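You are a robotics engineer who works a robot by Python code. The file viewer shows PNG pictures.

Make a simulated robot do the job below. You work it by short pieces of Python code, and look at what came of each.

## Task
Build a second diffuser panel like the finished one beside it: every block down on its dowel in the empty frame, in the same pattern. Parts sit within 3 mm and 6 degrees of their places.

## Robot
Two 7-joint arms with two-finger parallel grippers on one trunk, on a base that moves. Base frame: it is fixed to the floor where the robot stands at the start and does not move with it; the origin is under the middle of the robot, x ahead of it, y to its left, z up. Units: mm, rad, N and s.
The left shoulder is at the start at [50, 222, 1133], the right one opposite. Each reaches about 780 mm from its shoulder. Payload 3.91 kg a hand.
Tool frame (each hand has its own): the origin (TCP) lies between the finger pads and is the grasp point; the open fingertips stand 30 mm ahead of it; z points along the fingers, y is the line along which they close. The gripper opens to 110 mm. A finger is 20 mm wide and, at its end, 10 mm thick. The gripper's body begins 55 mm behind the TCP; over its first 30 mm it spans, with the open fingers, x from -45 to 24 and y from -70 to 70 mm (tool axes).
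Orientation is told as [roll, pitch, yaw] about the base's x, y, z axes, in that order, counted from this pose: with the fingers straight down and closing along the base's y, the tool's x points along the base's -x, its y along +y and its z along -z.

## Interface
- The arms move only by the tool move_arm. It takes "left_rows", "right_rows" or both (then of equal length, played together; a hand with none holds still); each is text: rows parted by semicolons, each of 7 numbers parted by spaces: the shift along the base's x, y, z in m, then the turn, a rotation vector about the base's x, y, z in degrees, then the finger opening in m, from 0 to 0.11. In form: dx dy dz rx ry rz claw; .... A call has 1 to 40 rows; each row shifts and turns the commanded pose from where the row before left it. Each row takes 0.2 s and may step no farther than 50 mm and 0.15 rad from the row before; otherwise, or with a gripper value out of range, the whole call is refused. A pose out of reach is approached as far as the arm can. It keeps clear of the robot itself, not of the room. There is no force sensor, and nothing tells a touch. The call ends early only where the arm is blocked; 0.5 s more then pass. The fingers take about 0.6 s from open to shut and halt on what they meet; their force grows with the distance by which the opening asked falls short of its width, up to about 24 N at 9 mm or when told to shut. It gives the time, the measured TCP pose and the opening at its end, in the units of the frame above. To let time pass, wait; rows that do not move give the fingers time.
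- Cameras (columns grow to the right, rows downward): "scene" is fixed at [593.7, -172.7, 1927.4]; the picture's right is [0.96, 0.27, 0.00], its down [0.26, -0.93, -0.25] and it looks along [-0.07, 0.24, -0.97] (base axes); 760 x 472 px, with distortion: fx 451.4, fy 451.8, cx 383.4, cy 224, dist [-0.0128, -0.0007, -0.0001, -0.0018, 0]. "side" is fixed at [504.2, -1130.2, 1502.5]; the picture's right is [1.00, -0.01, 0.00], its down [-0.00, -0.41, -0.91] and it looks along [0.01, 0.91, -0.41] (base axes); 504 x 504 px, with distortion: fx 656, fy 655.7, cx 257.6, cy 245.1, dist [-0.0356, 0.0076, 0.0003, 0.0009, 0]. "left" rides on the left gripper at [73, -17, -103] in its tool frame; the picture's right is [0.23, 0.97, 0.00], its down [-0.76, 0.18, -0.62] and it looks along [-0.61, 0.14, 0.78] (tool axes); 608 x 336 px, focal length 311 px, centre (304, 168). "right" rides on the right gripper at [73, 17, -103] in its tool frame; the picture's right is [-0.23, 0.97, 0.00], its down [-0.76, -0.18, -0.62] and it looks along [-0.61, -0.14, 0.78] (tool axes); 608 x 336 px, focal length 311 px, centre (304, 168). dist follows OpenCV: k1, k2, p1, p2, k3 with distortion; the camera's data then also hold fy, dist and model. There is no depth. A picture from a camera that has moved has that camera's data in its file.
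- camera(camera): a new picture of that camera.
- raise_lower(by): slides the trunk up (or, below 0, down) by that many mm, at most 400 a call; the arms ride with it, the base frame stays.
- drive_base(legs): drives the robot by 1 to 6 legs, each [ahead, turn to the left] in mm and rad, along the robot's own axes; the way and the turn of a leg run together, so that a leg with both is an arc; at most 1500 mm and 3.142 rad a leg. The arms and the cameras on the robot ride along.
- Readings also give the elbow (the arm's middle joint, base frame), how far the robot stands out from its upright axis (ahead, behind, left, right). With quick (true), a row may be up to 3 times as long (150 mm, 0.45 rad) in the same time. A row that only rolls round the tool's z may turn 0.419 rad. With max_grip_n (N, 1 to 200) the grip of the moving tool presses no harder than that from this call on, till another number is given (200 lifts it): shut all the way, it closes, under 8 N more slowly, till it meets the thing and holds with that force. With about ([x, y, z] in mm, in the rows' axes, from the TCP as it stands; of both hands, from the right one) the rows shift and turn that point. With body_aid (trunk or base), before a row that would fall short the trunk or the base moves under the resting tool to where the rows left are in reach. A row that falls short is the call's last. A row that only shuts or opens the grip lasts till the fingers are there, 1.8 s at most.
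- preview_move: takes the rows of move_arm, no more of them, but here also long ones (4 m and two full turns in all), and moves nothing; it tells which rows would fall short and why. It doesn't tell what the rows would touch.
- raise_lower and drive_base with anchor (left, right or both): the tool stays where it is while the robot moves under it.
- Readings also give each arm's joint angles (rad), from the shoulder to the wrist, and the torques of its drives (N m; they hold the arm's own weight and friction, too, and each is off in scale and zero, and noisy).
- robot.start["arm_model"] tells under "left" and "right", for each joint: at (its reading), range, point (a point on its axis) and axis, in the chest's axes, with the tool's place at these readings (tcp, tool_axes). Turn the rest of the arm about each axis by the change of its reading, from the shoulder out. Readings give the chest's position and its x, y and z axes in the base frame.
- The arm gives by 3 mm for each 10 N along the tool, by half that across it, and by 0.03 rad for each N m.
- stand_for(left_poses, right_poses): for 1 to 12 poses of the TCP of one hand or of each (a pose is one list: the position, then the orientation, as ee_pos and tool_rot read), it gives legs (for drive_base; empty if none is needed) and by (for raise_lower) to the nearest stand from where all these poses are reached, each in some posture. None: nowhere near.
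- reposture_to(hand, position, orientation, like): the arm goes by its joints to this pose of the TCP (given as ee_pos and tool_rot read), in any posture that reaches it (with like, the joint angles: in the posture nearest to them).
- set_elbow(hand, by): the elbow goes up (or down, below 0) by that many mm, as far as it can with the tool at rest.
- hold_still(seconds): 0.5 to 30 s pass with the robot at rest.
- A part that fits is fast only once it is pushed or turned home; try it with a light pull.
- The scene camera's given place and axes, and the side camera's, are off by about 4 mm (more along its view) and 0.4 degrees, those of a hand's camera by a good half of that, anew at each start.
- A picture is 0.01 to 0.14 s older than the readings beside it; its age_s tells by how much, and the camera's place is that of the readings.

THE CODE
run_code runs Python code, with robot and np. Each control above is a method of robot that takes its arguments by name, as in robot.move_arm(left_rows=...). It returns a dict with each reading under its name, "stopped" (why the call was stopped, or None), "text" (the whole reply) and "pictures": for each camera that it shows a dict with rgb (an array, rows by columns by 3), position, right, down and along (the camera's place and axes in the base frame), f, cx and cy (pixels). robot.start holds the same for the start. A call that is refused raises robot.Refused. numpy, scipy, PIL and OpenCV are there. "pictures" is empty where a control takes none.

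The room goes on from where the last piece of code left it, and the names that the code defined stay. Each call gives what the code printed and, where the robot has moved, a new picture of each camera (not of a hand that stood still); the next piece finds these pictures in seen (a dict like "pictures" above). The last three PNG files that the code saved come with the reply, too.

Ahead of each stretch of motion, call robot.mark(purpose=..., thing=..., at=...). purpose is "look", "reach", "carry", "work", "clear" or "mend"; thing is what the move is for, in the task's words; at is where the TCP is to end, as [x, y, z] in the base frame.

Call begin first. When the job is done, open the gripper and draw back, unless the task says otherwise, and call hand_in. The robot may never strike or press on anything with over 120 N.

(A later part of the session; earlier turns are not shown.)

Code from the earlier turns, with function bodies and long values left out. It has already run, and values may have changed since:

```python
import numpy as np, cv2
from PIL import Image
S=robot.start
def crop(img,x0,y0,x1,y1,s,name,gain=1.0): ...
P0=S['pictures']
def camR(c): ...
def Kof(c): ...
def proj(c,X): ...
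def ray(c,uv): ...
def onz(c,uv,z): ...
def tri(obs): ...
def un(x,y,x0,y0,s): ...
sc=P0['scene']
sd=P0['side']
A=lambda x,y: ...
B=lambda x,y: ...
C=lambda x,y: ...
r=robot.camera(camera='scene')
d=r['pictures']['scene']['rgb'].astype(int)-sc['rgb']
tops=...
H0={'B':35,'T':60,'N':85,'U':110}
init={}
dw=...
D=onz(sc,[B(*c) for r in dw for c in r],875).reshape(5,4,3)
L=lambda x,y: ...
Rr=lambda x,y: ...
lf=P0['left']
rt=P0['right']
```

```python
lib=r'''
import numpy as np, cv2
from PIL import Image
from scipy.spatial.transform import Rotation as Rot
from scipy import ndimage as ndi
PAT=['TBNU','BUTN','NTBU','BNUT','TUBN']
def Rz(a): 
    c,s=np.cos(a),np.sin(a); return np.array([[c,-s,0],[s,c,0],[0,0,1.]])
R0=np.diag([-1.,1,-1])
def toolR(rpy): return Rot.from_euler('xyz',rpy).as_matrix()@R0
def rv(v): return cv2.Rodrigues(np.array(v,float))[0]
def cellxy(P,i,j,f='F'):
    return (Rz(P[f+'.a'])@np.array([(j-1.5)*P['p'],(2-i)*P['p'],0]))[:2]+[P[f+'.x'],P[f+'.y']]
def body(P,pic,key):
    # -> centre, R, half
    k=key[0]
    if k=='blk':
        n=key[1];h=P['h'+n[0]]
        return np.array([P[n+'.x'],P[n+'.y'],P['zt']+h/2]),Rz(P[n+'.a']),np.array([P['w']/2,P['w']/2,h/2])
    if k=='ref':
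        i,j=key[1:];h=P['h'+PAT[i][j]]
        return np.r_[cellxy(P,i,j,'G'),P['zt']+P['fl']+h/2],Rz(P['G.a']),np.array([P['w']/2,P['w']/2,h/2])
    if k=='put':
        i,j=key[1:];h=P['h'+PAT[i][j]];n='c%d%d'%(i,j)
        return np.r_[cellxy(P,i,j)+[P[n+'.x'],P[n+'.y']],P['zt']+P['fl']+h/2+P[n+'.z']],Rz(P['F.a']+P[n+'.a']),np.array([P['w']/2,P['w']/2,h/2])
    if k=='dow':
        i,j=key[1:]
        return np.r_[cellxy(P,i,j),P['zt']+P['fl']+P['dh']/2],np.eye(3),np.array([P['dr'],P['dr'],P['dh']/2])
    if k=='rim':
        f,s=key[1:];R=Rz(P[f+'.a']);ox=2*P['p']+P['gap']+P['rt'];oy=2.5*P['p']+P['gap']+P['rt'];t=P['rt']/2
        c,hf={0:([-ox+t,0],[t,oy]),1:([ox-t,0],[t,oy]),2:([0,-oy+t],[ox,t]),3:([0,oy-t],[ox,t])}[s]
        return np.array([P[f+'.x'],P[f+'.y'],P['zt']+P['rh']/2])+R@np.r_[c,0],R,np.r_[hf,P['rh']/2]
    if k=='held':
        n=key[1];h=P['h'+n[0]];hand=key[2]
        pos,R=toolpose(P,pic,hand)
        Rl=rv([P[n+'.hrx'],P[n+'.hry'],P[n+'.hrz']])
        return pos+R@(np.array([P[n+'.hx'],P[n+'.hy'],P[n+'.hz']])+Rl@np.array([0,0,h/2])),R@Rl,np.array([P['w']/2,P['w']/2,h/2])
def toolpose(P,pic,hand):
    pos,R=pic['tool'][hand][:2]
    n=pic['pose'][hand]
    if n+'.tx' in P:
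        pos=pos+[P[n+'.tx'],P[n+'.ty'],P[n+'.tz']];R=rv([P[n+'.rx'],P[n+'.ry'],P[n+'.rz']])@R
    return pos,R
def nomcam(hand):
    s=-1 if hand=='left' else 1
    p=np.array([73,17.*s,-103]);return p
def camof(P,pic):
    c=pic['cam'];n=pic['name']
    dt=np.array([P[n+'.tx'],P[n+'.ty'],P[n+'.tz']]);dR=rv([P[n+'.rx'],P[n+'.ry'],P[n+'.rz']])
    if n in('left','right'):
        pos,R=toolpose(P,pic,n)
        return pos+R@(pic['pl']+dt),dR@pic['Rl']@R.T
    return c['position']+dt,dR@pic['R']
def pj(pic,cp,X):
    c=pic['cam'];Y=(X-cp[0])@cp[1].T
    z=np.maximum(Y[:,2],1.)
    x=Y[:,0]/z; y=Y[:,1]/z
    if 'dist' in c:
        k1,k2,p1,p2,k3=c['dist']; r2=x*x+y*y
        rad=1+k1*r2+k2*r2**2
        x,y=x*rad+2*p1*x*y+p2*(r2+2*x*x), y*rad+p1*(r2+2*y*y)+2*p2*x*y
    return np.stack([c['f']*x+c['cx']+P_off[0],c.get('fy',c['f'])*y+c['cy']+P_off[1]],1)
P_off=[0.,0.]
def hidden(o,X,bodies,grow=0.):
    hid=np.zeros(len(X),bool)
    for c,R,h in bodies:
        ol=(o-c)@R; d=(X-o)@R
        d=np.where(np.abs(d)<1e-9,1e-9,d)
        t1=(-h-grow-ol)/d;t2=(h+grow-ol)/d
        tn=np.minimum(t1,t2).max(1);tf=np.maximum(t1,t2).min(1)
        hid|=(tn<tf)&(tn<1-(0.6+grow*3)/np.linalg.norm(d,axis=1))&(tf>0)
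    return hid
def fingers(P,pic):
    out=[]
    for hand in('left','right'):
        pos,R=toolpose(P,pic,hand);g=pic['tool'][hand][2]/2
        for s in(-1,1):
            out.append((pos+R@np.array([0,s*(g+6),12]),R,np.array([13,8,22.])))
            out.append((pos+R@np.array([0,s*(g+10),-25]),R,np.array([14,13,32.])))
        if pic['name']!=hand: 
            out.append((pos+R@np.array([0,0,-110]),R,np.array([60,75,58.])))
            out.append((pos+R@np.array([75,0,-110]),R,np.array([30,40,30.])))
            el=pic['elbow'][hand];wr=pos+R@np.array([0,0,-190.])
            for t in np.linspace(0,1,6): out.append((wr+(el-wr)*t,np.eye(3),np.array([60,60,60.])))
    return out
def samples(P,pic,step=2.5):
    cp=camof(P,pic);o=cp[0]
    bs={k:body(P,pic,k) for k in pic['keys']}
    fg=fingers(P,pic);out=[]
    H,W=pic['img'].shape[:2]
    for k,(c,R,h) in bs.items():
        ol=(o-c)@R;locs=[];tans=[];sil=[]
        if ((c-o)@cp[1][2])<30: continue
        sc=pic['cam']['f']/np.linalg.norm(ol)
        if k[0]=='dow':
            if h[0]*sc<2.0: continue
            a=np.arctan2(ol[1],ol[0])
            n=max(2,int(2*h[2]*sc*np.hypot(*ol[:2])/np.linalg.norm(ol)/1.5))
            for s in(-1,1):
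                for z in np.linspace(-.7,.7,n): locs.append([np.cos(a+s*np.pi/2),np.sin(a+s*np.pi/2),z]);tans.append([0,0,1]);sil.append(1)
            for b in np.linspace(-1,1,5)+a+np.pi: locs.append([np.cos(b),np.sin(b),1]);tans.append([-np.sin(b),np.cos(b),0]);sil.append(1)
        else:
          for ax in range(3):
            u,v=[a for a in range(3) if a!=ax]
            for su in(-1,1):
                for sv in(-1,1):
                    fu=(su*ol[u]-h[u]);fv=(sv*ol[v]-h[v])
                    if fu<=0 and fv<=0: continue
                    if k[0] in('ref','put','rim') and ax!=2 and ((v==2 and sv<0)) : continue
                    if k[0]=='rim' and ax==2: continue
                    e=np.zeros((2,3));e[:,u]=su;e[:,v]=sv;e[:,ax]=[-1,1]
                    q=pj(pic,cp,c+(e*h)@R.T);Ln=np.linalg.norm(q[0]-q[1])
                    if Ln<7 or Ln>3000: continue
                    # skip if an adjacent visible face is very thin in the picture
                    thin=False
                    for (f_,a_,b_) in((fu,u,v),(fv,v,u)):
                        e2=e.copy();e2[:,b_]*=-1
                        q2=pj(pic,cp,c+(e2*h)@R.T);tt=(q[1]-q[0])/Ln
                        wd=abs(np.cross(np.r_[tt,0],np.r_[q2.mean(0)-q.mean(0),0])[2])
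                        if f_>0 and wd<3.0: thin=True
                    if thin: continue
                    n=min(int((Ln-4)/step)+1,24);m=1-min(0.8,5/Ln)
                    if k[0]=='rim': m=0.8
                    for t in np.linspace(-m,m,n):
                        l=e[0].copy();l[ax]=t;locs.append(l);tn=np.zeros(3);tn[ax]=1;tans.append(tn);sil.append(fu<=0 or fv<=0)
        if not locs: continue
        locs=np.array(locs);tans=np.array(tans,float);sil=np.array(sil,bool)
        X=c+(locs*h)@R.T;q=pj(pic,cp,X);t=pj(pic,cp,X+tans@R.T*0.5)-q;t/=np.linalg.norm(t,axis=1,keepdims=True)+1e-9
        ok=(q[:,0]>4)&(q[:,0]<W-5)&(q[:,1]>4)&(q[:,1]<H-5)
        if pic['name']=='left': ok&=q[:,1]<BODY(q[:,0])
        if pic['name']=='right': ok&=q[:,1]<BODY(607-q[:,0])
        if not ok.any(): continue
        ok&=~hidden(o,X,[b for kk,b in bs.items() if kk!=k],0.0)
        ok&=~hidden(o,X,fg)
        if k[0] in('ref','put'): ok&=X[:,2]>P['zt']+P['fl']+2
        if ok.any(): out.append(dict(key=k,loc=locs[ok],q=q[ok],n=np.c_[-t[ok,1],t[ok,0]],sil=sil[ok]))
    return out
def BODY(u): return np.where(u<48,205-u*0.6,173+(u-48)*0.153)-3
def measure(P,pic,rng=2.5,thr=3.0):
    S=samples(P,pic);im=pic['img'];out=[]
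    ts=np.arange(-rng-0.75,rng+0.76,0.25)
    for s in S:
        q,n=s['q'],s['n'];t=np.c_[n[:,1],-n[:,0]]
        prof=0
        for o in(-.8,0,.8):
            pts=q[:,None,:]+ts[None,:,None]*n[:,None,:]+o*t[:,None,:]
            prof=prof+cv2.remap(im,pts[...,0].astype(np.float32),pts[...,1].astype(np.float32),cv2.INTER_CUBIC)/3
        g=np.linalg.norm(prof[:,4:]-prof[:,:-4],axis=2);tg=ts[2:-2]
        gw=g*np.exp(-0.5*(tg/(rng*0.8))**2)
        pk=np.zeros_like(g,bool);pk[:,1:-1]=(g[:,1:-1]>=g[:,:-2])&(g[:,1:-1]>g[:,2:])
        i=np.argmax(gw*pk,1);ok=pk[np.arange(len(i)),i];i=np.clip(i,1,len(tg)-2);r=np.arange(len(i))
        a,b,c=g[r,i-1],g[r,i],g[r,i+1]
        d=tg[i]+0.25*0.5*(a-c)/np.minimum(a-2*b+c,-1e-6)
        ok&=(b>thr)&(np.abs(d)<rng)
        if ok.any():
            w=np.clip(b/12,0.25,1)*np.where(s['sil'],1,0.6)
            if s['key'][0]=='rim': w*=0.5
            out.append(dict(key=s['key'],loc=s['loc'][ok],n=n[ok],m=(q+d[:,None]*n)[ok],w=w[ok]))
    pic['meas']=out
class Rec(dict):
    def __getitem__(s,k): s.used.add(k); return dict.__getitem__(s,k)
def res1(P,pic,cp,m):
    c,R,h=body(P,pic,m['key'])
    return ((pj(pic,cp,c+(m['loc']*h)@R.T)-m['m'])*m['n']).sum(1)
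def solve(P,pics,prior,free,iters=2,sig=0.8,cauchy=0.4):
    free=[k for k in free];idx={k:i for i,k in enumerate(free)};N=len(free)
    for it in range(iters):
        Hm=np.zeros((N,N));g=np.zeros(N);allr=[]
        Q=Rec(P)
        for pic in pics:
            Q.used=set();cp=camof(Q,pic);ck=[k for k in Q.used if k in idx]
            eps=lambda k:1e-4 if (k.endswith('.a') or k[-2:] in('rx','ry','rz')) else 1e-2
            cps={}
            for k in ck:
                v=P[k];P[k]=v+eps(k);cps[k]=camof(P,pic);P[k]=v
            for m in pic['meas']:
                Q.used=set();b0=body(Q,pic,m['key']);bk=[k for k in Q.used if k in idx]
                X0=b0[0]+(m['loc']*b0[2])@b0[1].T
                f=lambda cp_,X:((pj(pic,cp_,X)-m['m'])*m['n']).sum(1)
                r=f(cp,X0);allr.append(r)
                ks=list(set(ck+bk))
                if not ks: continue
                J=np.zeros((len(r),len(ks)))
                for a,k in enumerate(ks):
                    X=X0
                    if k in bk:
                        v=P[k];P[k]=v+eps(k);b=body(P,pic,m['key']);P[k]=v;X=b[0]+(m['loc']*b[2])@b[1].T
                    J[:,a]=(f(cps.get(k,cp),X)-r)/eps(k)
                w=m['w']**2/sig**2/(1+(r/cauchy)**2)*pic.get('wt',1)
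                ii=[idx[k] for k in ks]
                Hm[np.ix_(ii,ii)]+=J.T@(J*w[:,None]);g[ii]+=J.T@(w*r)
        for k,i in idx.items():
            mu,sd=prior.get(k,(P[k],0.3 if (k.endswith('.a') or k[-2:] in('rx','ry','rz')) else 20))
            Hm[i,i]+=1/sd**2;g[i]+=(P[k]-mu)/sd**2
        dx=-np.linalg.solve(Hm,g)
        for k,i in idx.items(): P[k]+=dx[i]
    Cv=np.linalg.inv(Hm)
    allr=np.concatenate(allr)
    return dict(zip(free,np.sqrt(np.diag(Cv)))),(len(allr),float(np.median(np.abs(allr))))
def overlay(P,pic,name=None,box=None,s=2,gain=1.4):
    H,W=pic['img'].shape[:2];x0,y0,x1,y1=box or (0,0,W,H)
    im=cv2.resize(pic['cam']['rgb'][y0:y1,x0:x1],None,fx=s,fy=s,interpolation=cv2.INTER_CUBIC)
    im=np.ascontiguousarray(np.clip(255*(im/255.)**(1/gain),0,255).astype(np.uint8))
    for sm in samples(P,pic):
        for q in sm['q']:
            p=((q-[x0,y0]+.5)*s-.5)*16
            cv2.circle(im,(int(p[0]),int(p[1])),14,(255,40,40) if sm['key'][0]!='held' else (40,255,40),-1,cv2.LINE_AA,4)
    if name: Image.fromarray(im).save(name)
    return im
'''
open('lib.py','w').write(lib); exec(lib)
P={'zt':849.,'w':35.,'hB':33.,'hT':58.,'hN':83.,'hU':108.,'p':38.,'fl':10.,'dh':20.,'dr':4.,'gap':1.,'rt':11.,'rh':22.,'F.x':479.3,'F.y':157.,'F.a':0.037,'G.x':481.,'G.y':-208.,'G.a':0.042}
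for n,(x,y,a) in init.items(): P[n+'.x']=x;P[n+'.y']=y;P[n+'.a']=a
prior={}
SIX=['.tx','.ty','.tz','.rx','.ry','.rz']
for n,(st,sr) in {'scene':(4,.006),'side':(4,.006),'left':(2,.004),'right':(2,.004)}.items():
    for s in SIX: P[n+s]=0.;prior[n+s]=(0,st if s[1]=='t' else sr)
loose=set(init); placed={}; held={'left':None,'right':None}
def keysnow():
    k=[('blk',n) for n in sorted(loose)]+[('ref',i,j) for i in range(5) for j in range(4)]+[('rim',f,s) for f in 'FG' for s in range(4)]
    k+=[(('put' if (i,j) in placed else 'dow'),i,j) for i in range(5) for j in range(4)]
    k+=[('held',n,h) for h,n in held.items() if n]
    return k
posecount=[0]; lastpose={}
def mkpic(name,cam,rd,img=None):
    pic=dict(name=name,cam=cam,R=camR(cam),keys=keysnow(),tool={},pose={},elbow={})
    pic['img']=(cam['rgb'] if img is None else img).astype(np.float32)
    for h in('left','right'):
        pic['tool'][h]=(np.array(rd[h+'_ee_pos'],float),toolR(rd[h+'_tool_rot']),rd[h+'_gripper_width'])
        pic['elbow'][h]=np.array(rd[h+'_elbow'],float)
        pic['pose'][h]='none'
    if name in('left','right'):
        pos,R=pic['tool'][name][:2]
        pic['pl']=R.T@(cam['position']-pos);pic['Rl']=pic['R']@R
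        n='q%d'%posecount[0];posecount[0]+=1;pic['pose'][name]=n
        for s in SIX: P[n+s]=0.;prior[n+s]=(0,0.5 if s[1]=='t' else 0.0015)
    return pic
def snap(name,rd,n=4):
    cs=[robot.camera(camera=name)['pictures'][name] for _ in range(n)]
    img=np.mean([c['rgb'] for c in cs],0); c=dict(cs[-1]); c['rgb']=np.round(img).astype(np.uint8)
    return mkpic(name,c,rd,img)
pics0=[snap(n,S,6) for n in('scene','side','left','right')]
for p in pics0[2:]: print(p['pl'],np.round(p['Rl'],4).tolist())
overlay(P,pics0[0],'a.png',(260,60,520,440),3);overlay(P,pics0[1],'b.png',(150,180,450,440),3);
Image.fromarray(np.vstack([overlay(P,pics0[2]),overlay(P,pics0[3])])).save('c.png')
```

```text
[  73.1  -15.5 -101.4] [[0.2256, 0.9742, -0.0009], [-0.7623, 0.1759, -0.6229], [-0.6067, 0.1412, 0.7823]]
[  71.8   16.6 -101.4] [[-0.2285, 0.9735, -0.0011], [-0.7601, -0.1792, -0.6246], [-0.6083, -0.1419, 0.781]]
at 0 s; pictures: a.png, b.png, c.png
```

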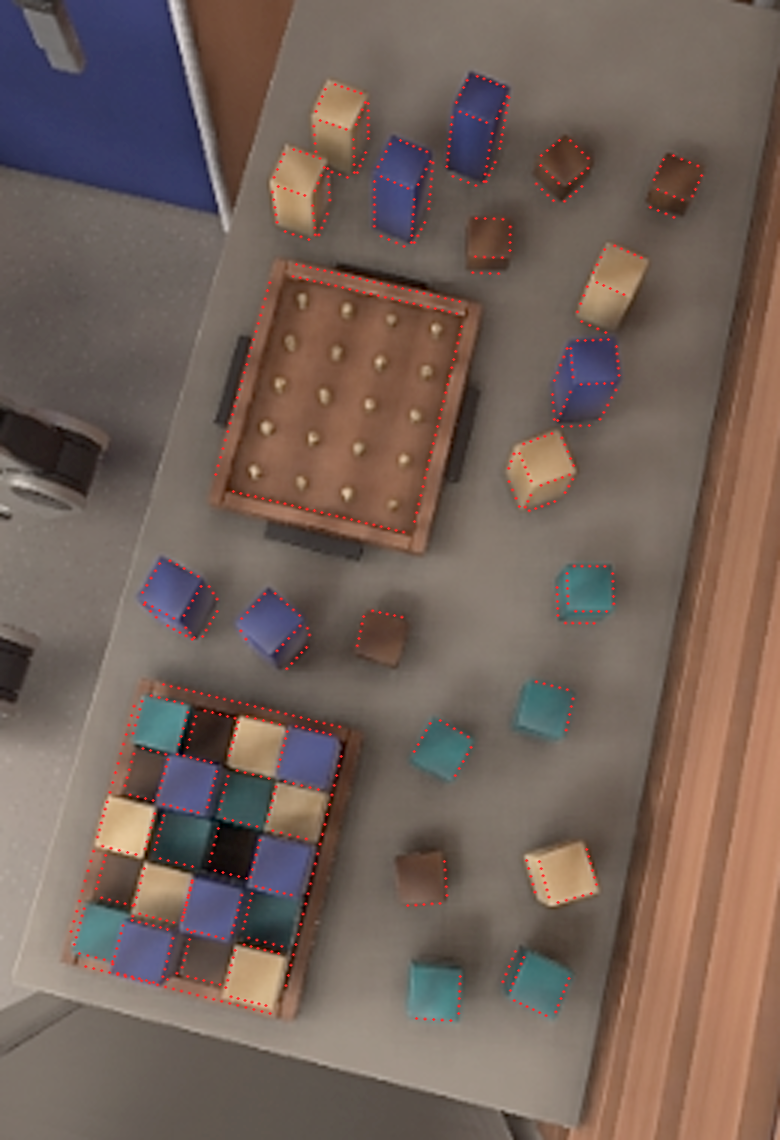

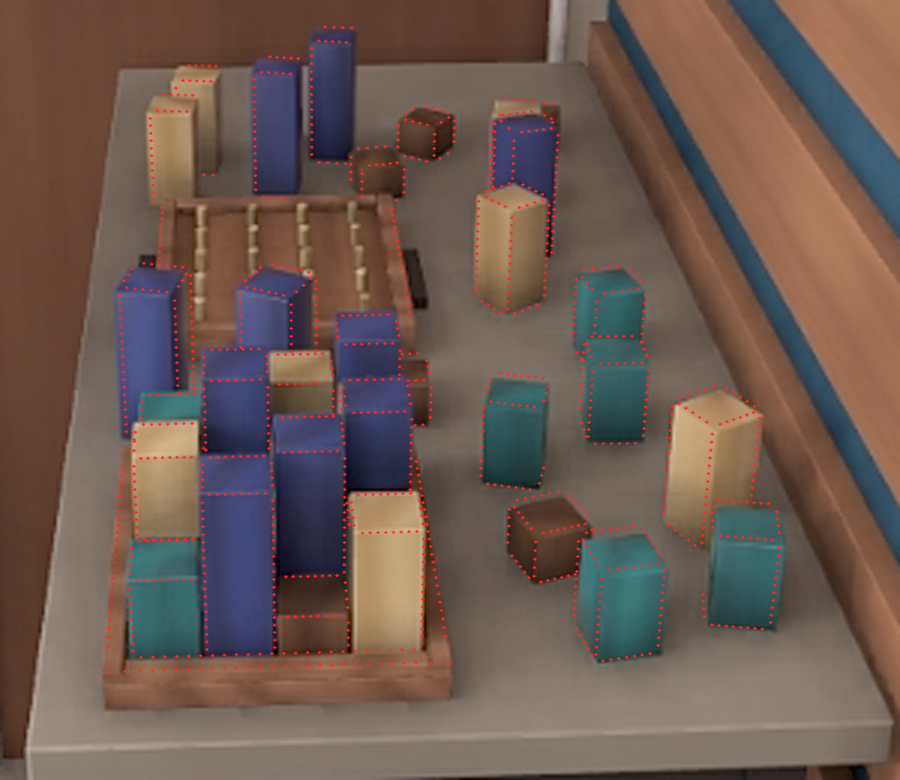

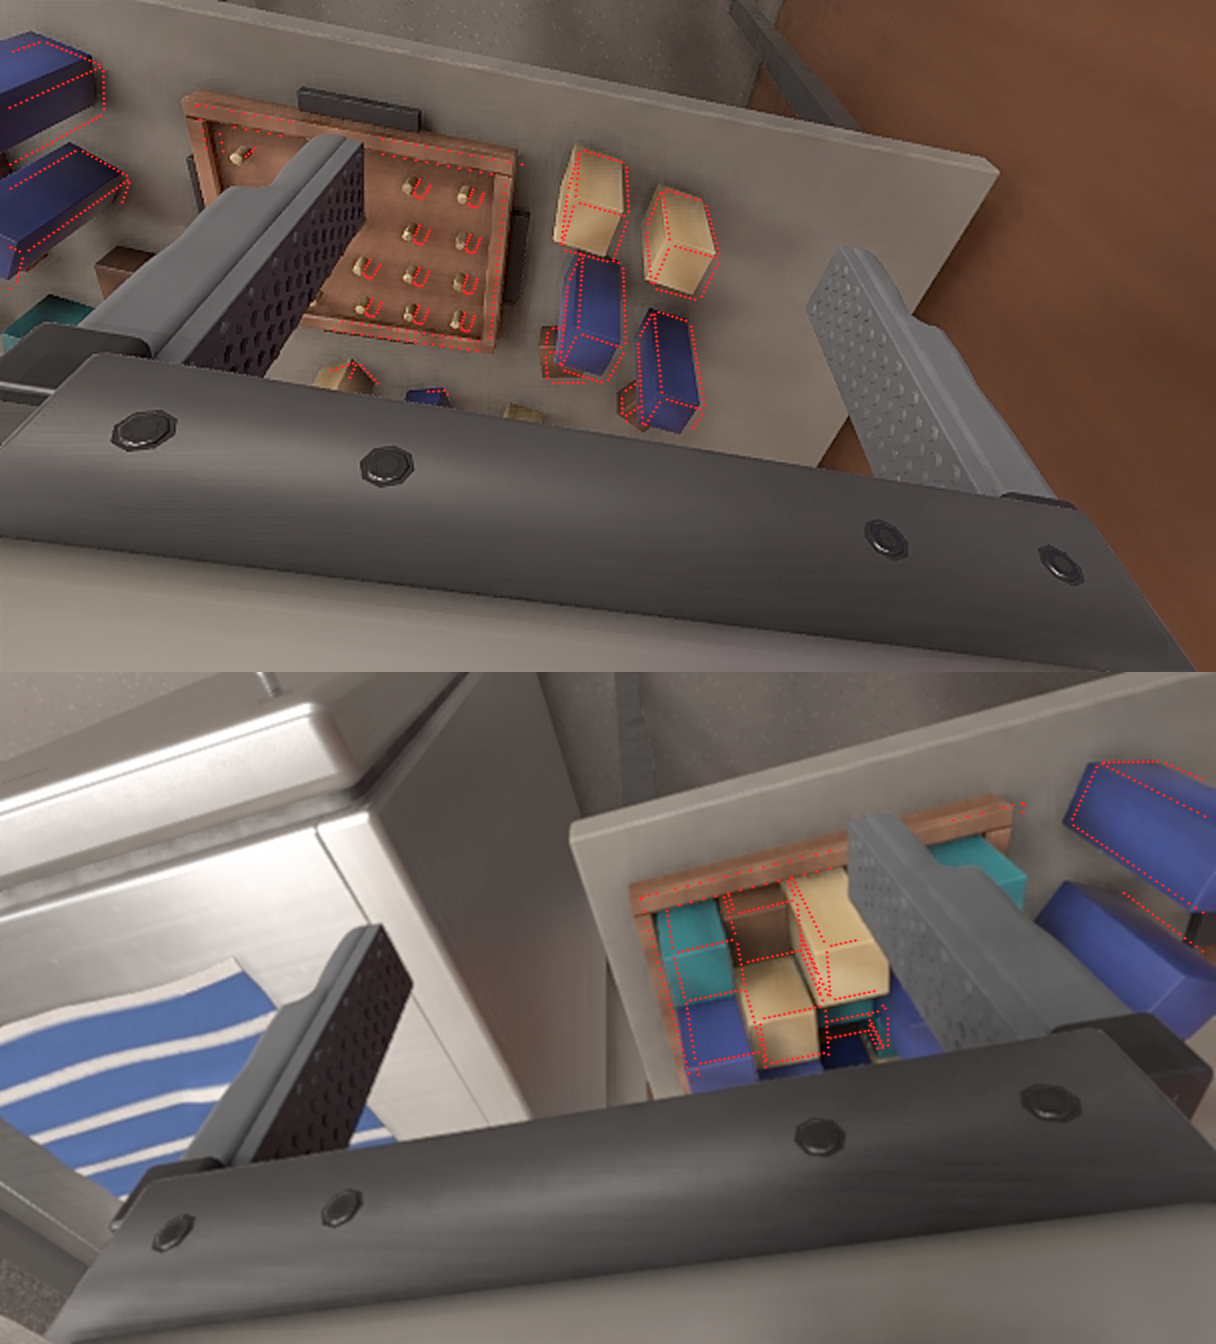

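```python
def mount(h):
    s=-1 if h=='left' else 1
    al=np.array([-0.6076,-0.1424*s,0.7814]);al/=np.linalg.norm(al)
    r=np.array([-0.2282*s,0.9736,0]);r-=al*(r@al);r/=np.linalg.norm(r)
    return np.array([73,17.*s,-102.6]),np.array([r,np.cross(al,r),al])
def toolfromcam(h,cam):
    pl,Rl=mount(h);R=camR(cam).T@Rl
    return cam['position']-R@pl,R
def snapall(rd,names=('scene','side','left','right'),n=3):
    cams={}
    for name in set(names)|{'left','right'}:
        cs=[robot.camera(camera=name)['pictures'][name] for _ in range(n if name in names else 1)]
        img=np.mean([c['rgb'] for c in cs],0); c=dict(cs[-1]); c['rgb']=np.round(img).astype(np.uint8);cams[name]=(c,img)
    tool={};pose={};elbow={}
    for h in('left','right'):
        tool[h]=toolfromcam(h,cams[h][0])+(rd[h+'_gripper_width'],);elbow[h]=np.array(rd[h+'_elbow'],float)
        pose[h]='none'
        if h in names:
            q='q%d'%posecount[0];posecount[0]+=1;pose[h]=q
            for s in SIX: P[q+s]=0.;prior[q+s]=(0,0.3 if s[1]=='t' else 0.0008)
    out=[]
    for name in names:
        c,img=cams[name]
        pic=dict(name=name,cam=c,R=camR(c),keys=keysnow(),tool=tool,pose=pose,elbow=elbow,img=img.astype(np.float32))
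        if name in('left','right'): pic['pl'],pic['Rl']=mount(name)
        out.append(pic)
    return out
pics0=snapall(S,n=6)
for h in('left','right'): print(pics0[0]['tool'][h][0],np.round(pics0[0]['tool'][h][1],4).tolist())
GEO=['zt','w','hB','hT','hN','hU','p','fl','gap','rt','rh','F.x','F.y','F.a','G.x','G.y','G.a']
BL=[n+s for n in init for s in('.x','.y','.a')]
CAM=lambda *ns:[n+s for n in ns for s in SIX]
P['G.y']=-210.;P['rt']=10.;P['rh']=20
for rng in(2.5,2,1.5,1.5):
    for p in pics0[:2]: measure(P,p,rng)
    sd_,st=solve(P,pics0[:2],prior,GEO+BL+CAM('scene','side'),cauchy=rng/3);print(st)
print({k:round(P[k],3) for k in GEO})
# coarse hand-camera shift by grid search
for p in pics0[2:]:
    n=p['name'];best=None
    gi=np.sqrt(sum(cv2.Sobel(cv2.GaussianBlur(p['img'],(0,0),1.0),cv2.CV_32F,a,1-a)**2 for a in(0,1)).sum(2))
    q=np.vstack([s['q'] for s in samples(P,p)])
    for du in np.arange(-8,8.1,.5):
        for dv in np.arange(-8,8.1,.5):
            v=np.sqrt(ndi.map_coordinates(gi,[q[:,1]+dv,q[:,0]+du],order=1)).mean()
            if best is None or v>best[0]: best=(v,du,dv)
    print(n,best);P[n+'.ry']+=best[1]/311;P[n+'.rx']-=best[2]/311
for rng in(3,2.5,2,1.5,1.5,1.2,1.2):
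    for p in pics0: measure(P,p,rng)
    sd_,st=solve(P,pics0,prior,GEO+['dh','dr']+BL+CAM('scene','side','left','right'),cauchy=rng/3,iters=3);print(st)
print({k:(round(P[k],3),round(sd_[k],2)) for k in GEO+['dh','dr']})
print({k:round(P[k],4) for k in CAM('scene','side','left','right')})
overlay(P,pics0[0],'a.png',(260,60,520,440),3);overlay(P,pics0[1],'b.png',(150,180,450,440),3);
Image.fromarray(np.vstack([overlay(P,pics0[2],None,(0,0,400,220),3),overlay(P,pics0[3],None,(208,0,608,220),3)])).save('c.png')
```

```text
[ 275.1  295.3 1180.6] [[-1.0, -0.0003, 0.0003], [-0.0003, 1.0, -0.0005], [-0.0003, -0.0005, -1.0]]
[ 290.5 -312.6 1101.3] [[-1.0, 0.0004, -0.0001], [0.0004, 1.0, -0.0001], [0.0001, -0.0001, -1.0]]
(2234, 0.2830363920561153)
(2217, 0.21039586691473425)
(2221, 0.1960454618110359)
(2224, 0.19317153279053137)
{'zt': np.float64(851.811), 'w': np.float64(35.416), 'hB': np.float64(29.174), 'hT': np.float64(53.892), 'hN': np.float64(78.783), 'hU': np.float64(103.572), 'p': np.float64(37.898), 'fl': np.float64(16.242), 'gap': np.float64(1.742), 'rt': np.float64(11.203), 'rh': np.float64(22.73), 'F.x': np.float64(481.23), 'F.y': np.float64(147.387), 'F.a': np.float64(0.039), 'G.x': np.float64(482.032), 'G.y': np.float64(-216.236), 'G.a': np.float64(0.039)}
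left (np.float32(10.20784), np.float64(1.0), np.float64(-3.0))
right (np.float32(10.381306), np.float64(1.0), np.float64(-1.0))
(3458, 0.22197504119373246)
(3307, 0.21714864168685277)
(3305, 0.20570764053078783)
(3291, 0.1987212952093128)
(3291, 0.19636885838425408)
(3268, 0.18836615395897216)
(3266, 0.18829826623755552)
{'zt': (np.float64(849.686), np.float64(1.94)), 'w': (np.float64(35.352), np.float64(0.12)), 'hB': (np.float64(29.289), np.float64(0.33)), 'hT': (np.float64(54.114), np.float64(0.33)), 'hN': (np.float64(79.228), np.float64(0.37)), 'hU': (np.float64(104.065), np.float64(0.41)), 'p': (np.float64(37.905), np.float64(0.11)), 'fl': (np.float64(16.209), np.float64(0.35)), 'gap': (np.float64(2.465), np.float64(0.39)), 'rt': (np.float64(10.377), np.float64(0.49)), 'rh': (np.float64(23.372), np.float64(0.66)), 'F.x': (np.float64(479.661), np.float64(1.55)), 'F.y': (np.float64(149.071), np.float64(1.6)), 'F.a': (np.float64(0.039), np.float64(0.01)), 'G.x': (np.float64(480.795), np.float64(1.41)), 'G.y': (np.float64(-214.937), np.float64(1.36)), 'G.a': (np.float64(0.039), np.float64(0.0)), 'dh': (np.float64(15.344), np.float64(20.0)), 'dr': (np.float64(2.864), np.float64(20.0))}
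{'scene.tx': np.float64(-0.8857), 'scene.ty': np.float64(0.3981), 'scene.tz': np.float64(-0.3797), 'scene.rx': np.float64(0.006), 'scene.ry': np.float64(0.0009), 'scene.rz': np.float64(0.0005), 'side.tx': np.float64(-0.5417), 'side.ty': np.float64(0.9088), 'side.tz': np.float64(-2.5382), 'side.rx': np.float64(0.0005), 'side.ry': np.float64(-0.0007), 'side.rz': np.float64(-0.0003), 'left.tx': np.float64(-1.3592), 'left.ty': np.float64(1.0007), 'left.tz': np.float64(0.0442), 'left.rx': np.float64(-0.0002), 'left.ry': np.float64(0.0007), 'left.rz': np.float64(0.0034), 'right.tx': np.float64(1.0002), 'right.ty': np.float64(-1.3277), 'right.tz': np.float64(-0.7735), 'right.rx': np.float64(-0.0013), 'right.ry': np.float64(-0.0022), 'right.rz': np.float64(-0.0007)}
at 0 s; pictures: a.png, b.png, c.png
```

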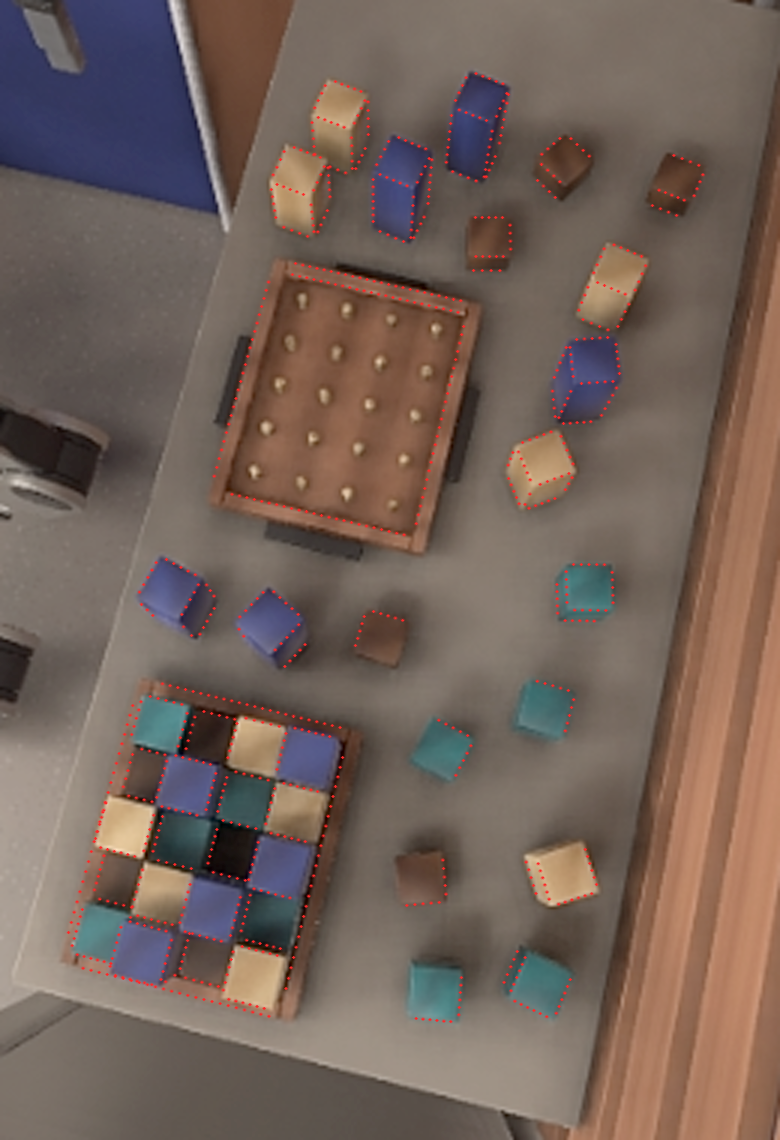

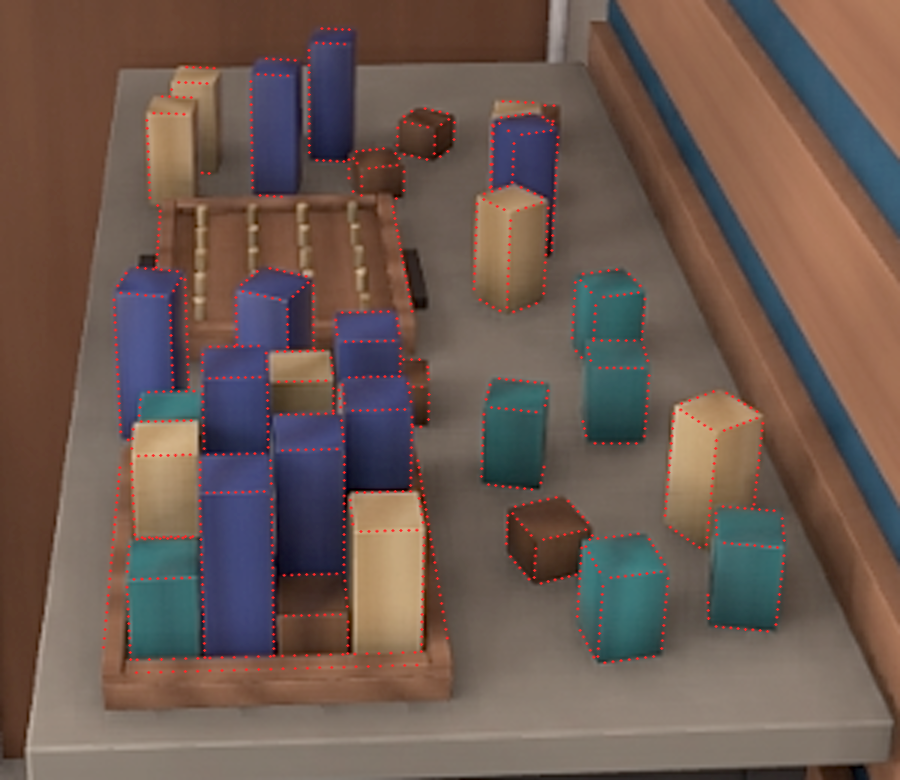

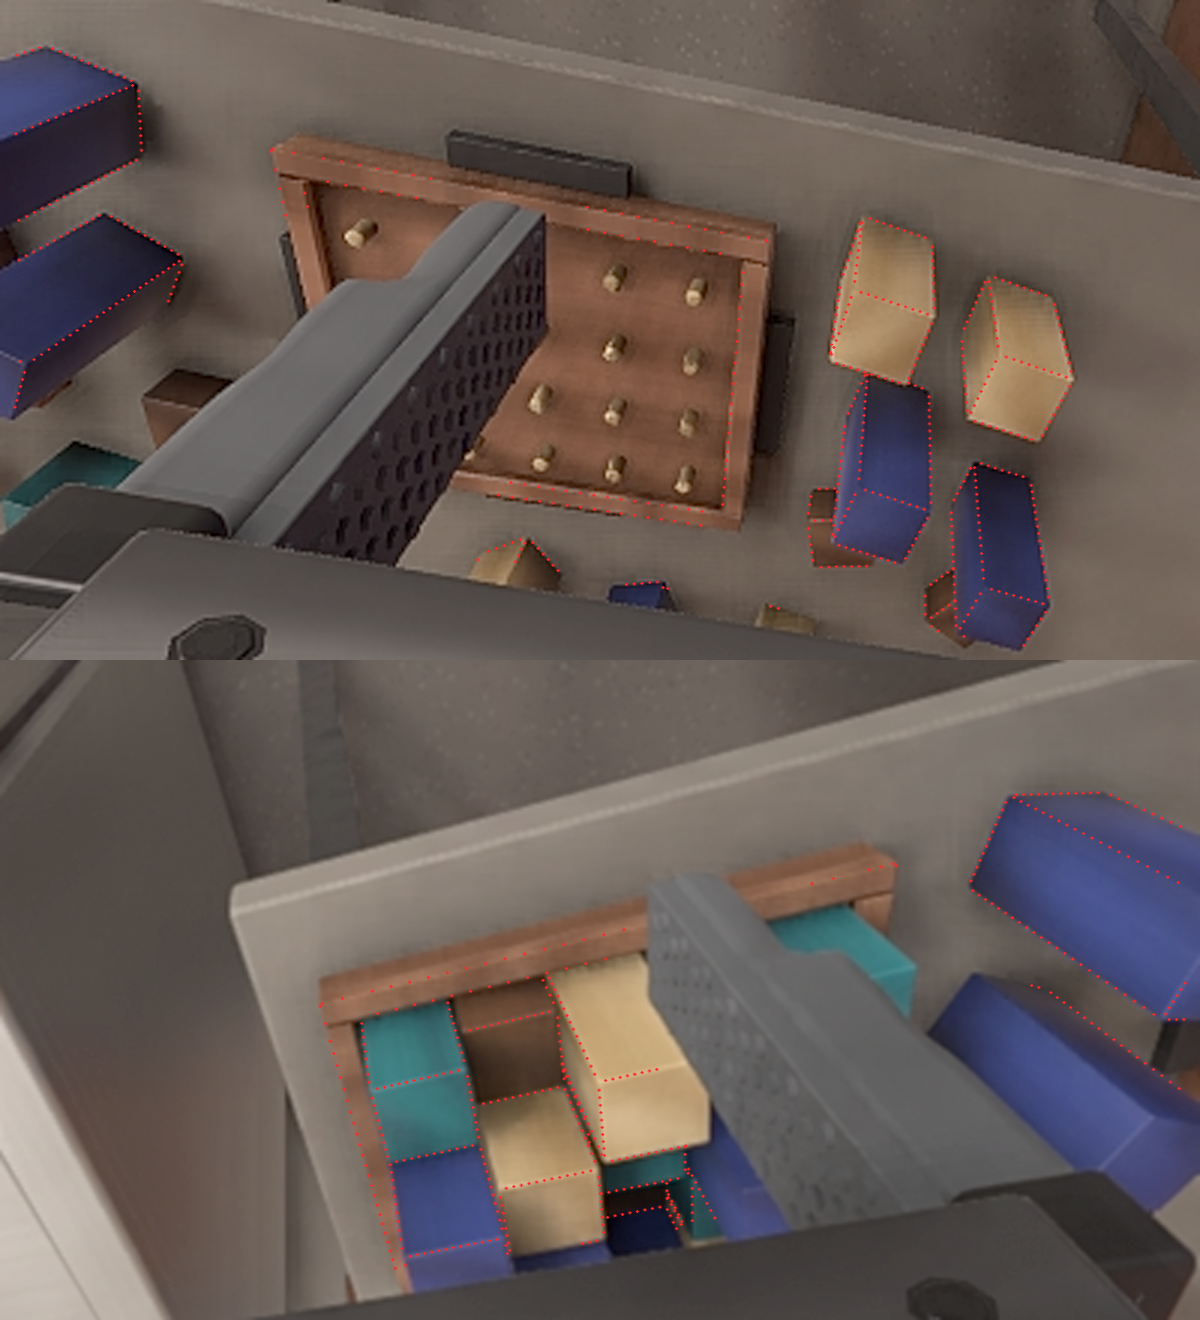

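```python
def cc(pic):
    pos,R=camof(P,pic);c=dict(pic['cam']);c.update(position=pos,right=R[0],down=R[1],along=R[2]);return c
sc,sd,lf,rt=[cc(p) for p in pics0]
for n,o in [('d00',[(sc,B(254,494)),(sd,C(269,277)),(lf,L(695,298))]),('d03',[(sc,B(477,547)),(sd,C(470,272)),(lf,L(684,486))]),('d40',[(sc,B(174,785)),(lf,L(353,239))]),
  ('tab',[(sc,A(22,785)),(sd,C(37,1000)),(rt,Rr(47,255))]),('tab far',[(sc,A(962,1028)),(sd,C(1188,960))]),
  ('tab l',[(sc,np.array([366,31.5])),(sd,C(159,94)),(lf,np.array([499,86.]))]),('tab lf',[(sc,np.array([522.5,65])),(sd,C(779,85))]),
  ('slat0',[(sc,np.array([525,58.])),(sd,C(788,30))]),
  ]:
    print(n,*tri(o))
print(cellxy(P,0,0),cellxy(P,0,3),cellxy(P,4,0))
for n in sorted(init): print(n,round(P[n+'.x'],1),round(P[n+'.y'],1),round(np.degrees(P[n+'.a']),1))
crop(pics0[0]['cam']['rgb'],420,0,760,472,2.5,'a.png',1.3)
crop(pics0[1]['cam']['rgb'],0,0,504,504,2.3,'b.png',1.6)
crop(pics0[0]['cam']['rgb'],100,100,360,472,3,'c.png',1.5)
```

```text
d00 [420.  224.1 879.2] [array([0. , 0.2]), array([-0. , -0.1]), array([ 0.2, -0.1])]
d03 [533.8 227.8 879.7] [array([ 0.1, -0. ]), array([-0.1,  0.1]), array([-0.1,  0.2])]
d40 [426.   70.9 880.3] [array([ 0.2, -0.1]), array([-0.3, -0.3])]
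tab [ 362.1 -353.1  847.6] [array([-0.2,  0.3]), array([ 0.5, -0.3]), array([ 0.2, -0.7])]
tab far [ 796.4 -335.1  848.4] [array([-0., -0.]), array([ 0., -0.])]
tab l [323.2 600.6 848.4] [array([ 0.2, -0.2]), array([ 0.1, -0.2]), array([-0.4, -0.7])]
tab lf [760.9 616.7 847.6] [array([0.2, 0.1]), array([-0.2,  0. ])]
slat0 [759.7 605.7 892.7] [array([1.5, 0.5]), array([-1.5,  0. ])]
[419.9 222.6] [533.5 227. ] [425.8  71.1]
B1 559.5 -29.8 -0.8
B2 636.9 -195.9 20.9
B3 599.5 404.9 -31.4
B4 696.2 415.7 -7.9
B5 554.9 318.7 15.5
N1 734.2 -163.1 32.2
N2 409.3 375.5 -7.0
N3 394.1 309.1 -6.4
N4 663.3 296.8 -8.3
N5 644.5 130.2 36.7
T1 703.2 47.4 15.2
T2 694.0 -50.8 -0.9
T3 626.4 -101.1 -12.3
T4 667.0 -268.7 10.7
T5 737.9 -242.6 -9.4
U1 403.3 -47.8 -11.7
U2 480.4 -50.6 -26.6
U3 475.8 327.3 -9.2
U4 520.9 399.3 -7.4
U5 660.4 207.5 19.8
at 0 s; pictures: a.png, b.png, c.png
```

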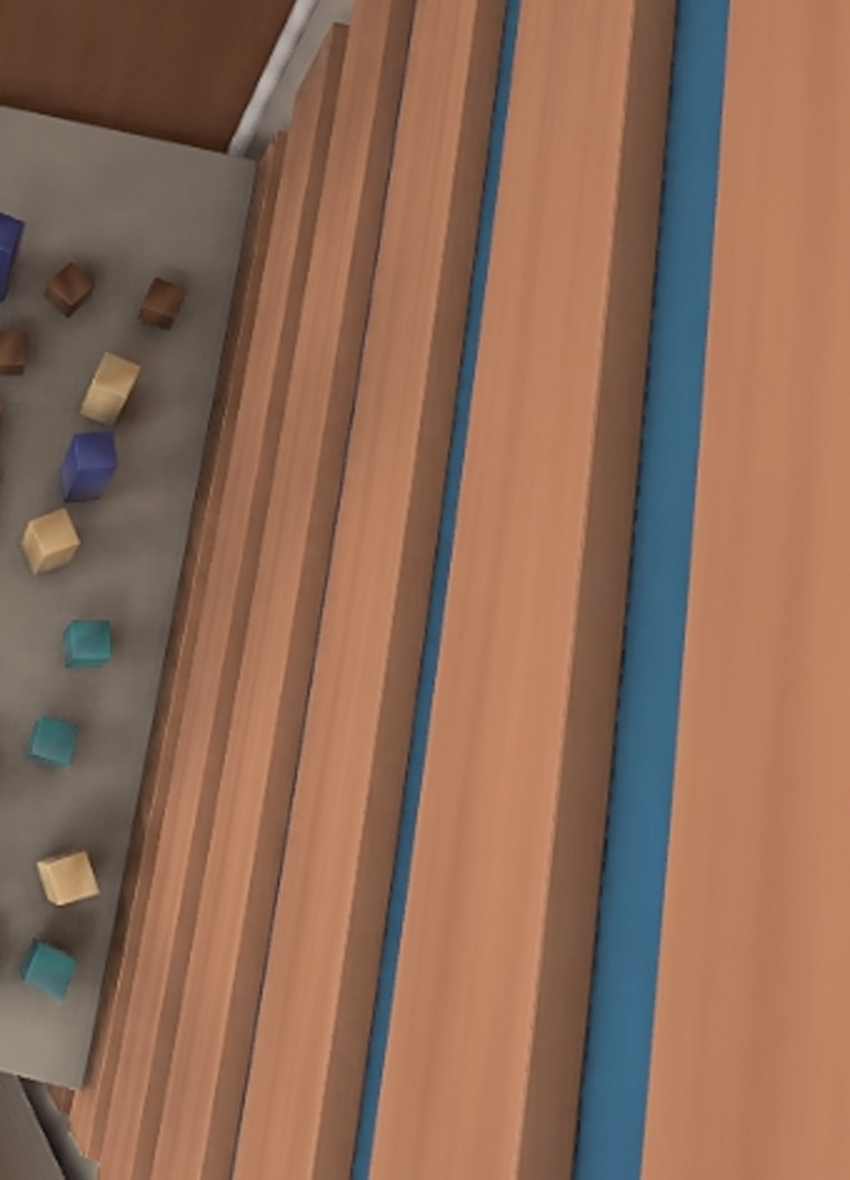

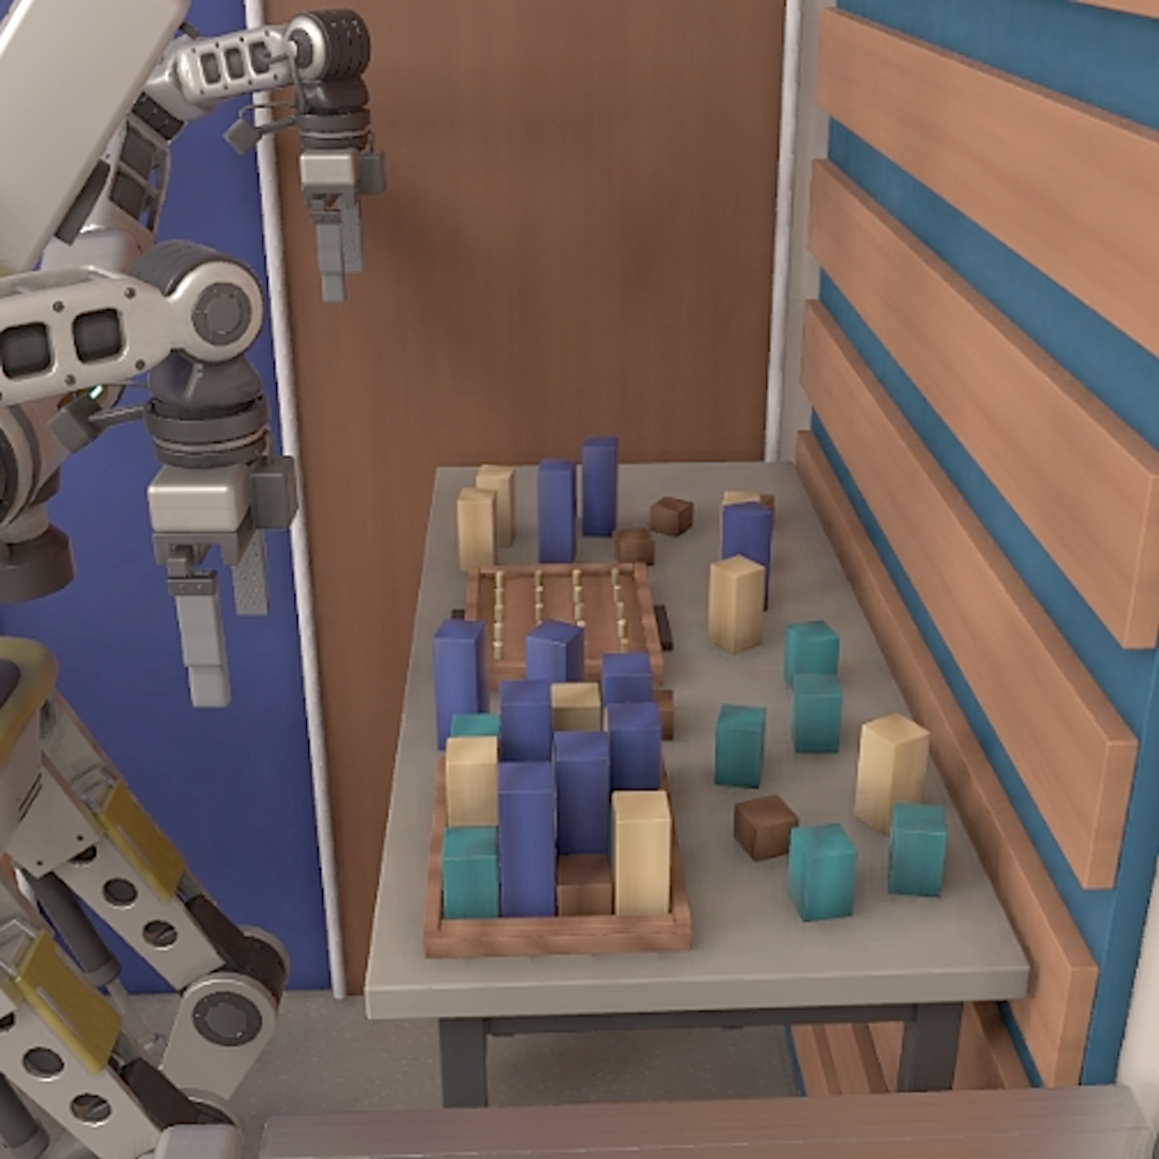

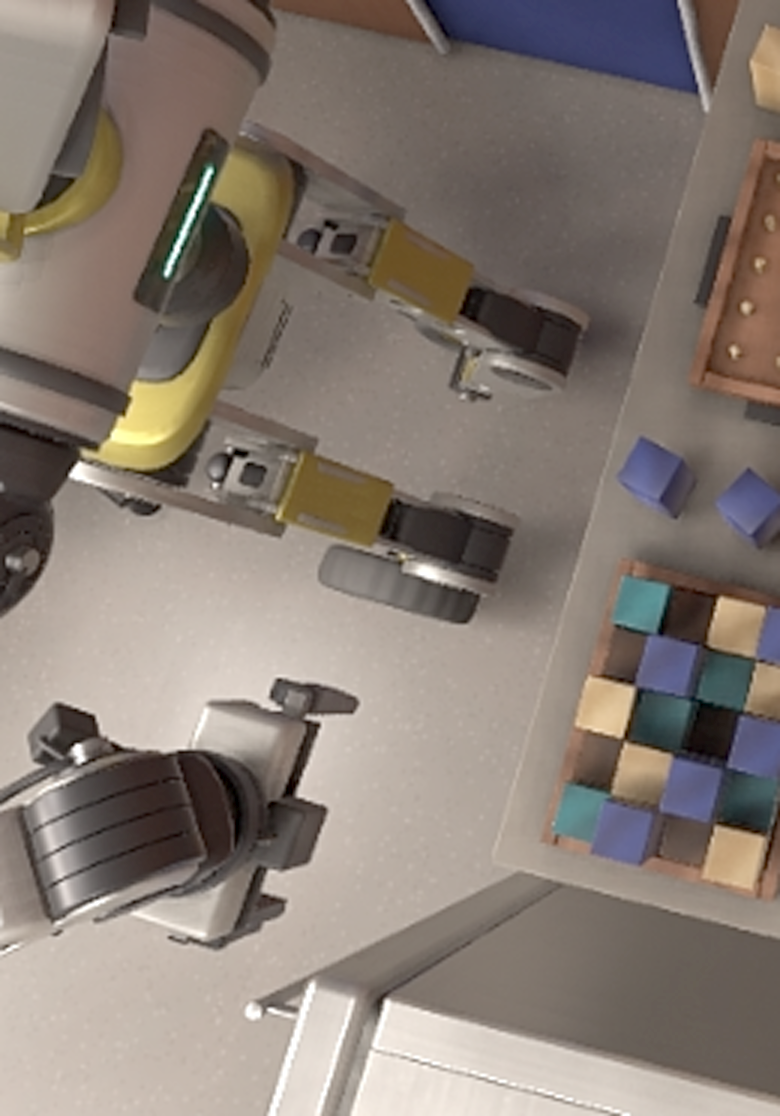

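```python
a_=lambda x,y:un(x,y,420,0,2.5); b_=lambda x,y:un(x,y,0,0,2.3); c_=lambda x,y:un(x,y,100,100,3)
for n,o in [('slat1',[(sc,a_(275,130)),(sd,b_(797,432))]),('slat2',[(sc,a_(332,22)),(sd,b_(806,300))]),
 ('fridge',[(sc,c_(385,997)),(sd,b_(265,1125))]),('door',[(sc,c_(315,980)),(sd,b_(165,1128))]),('door2',[(sc,c_(362,995)),(sd,b_(237,1125))]),
 ('knee',[(sc,c_(522,375)),(sd,b_(228,1016))]),('kneef',[(sc,c_(585,345)),(sd,b_(288,975))]),
 ('waist',[(sc,c_(245,270)),(sd,b_(73,540))]),('hip',[(sc,c_(293,180)),(sd,b_(55,660))]),
 ('rcam',[(sc,c_(62,735)),(sd,b_(78,422))])]:
    print(n,*tri(o))
def pose(x,y,z,yaw): return [x,y,z,0,0,yaw]
Lp=[pose(P[n+'.x'],P[n+'.y'],z,P[n+'.a']) for n,z in[('B4',885),('N4',940),('U5',965),('N5',940),('N3',940),('B3',885),('N2',1050)]]+[pose(*cellxy(P,i,j),z,0.04) for i,j,z in[(0,0,1080),(4,0,900),(4,3,1080)]]
Rp=[pose(P[n+'.x'],P[n+'.y'],z,P[n+'.a']) for n,z in[('T5',915),('T4',915),('N1',940),('T1',915),('T2',915),('U1',965),('U1',1080),('B2',885)]]+[pose(*cellxy(P,i,j),z,0.04) for i,j,z in[(2,0,1080),(4,0,900),(4,3,1080)]]
print(robot.stand_for(left_poses=Lp,right_poses=Rp))
```

```text
slat1 [766.7 637.4 880.3] [array([0.3, 0.1]), array([-0.3,  0. ])]
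slat2 [ 767.8  634.1 1047.7] [array([0.4, 0.1]), array([-0.3,  0. ])]
fridge [ 316.1 -466.   841.6] [array([0.1, 0. ]), array([-0.2, -0. ])]
door [ 260.1 -469.5  842.2] [array([-0.6, -0.1]), array([1. , 0.2])]
door2 [ 300.2 -468.7  844.3] [array([0.3, 0.1]), array([-0.5, -0.1])]
knee [137.3  78.6 449.4] [array([0.4, 0.1]), array([-0.6, -0.1])]
kneef [193.8 129.  459.6] [array([-0.5, -0.1]), array([0.7, 0.1])]
waist [  89.     2.1 1009.9] [array([-2.1, -0.5]), array([2.2, 0.8])]
hip [  7.  122.6 836.3] [array([-0.5, -0.1]), array([0.6, 0.2])]
rcam [ 208.5 -294.4 1214.5] [array([-0.2, -0. ]), array([0.2, 0.1])]
{'stopped': None, 'text': 'legs: None\nby: None', 'legs': None, 'by': None, 'pictures': {}}
at 0 s; pictures: scene, side
```

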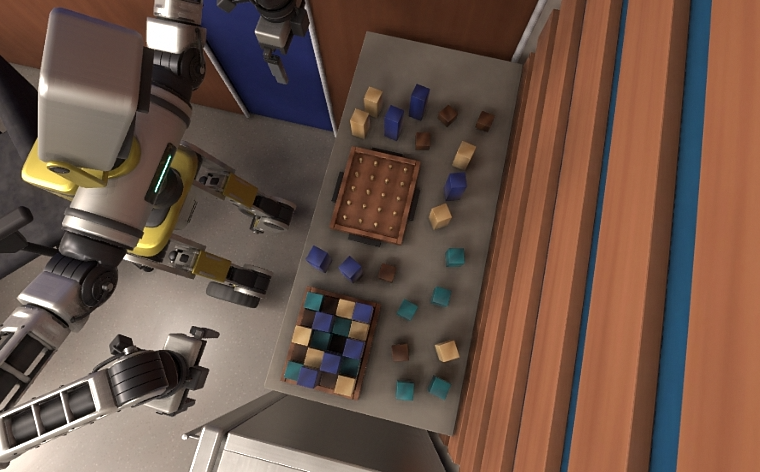

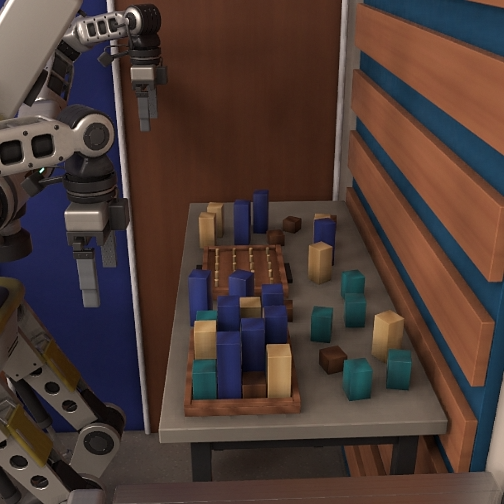

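```python
sc,sd,lf,rt=[cc(p) for p in pics0]
def drawbox(im,c,X0,R,lo,hi,x0,y0,s,col):
    cs=np.array([[a,b,d] for a in(lo[0],hi[0]) for b in(lo[1],hi[1]) for d in(lo[2],hi[2])],float)
    q=(proj(c,X0+cs@R.T)-[x0,y0]+.5)*s-.5
    for i in range(8):
        for b in(1,2,4):
            if not i&b: cv2.line(im,tuple(np.int32(q[i]*16)),tuple(np.int32(q[i|b]*16)),col,1,cv2.LINE_AA,4)
def cropim(img,x0,y0,x1,y1,s,gain=1.5):
    c=cv2.resize(img[y0:y1,x0:x1],None,fx=s,fy=s,interpolation=cv2.INTER_CUBIC)
    return np.ascontiguousarray(np.clip(255*(c/255.)**(1/gain),0,255).astype(np.uint8))
pos,R=pics0[0]['tool']['right'][:2]
ims=[]
for c,box,s,nm in[(sd,(10,160,150,320),7,'a.png'),(sc,(90,310,240,430),7,'b.png')]:
    im=cropim(c['rgb'],*box,s)
    drawbox(im,c,pos,R,(-24,-70,-85),(24,70,-55),box[0],box[1],s,(255,0,0))
    drawbox(im,c,pos,R,(-10,-65,0),(10,-55,30),box[0],box[1],s,(0,255,0))
    drawbox(im,c,pos,R,(-10,55,0),(10,65,30),box[0],box[1],s,(0,255,0))
    Image.fromarray(im).save(nm)
pos,R=pics0[0]['tool']['left'][:2]
box=(225,0,325,100);im=cropim(sc['rgb'],*box,8)
drawbox(im,sc,pos,R,(-24,-70,-85),(24,70,-55),box[0],box[1],8,(255,0,0));drawbox(im,sc,pos,R,(-10,-65,0),(10,-55,30),box[0],box[1],8,(0,255,0))
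Image.fromarray(im).save('c.png')
print(robot.stand_for(left_poses=Lp)['text'],robot.stand_for(right_poses=Rp)['text'])
print(robot.stand_for(right_poses=Rp[:5])['text'],robot.stand_for(right_poses=Rp[:8])['text'],robot.stand_for(right_poses=Rp[8:])['text'])
```

```text
legs: [[225.0, 0.0]]
by: -200.0 legs: [[0.0, -0.464], [167.7, 0.0], [0.0, 0.988]]
by: 0.0
legs: [[150.0, 0.0], [0.0, 0.524]]
by: 0.0 legs: [[0.0, -0.464], [167.7, 0.0], [0.0, 0.988]]
by: 0.0 legs: [[150.0, 0.0]]
by: 0.0
at 0 s; pictures: scene, side, a.png, b.png, c.png
```

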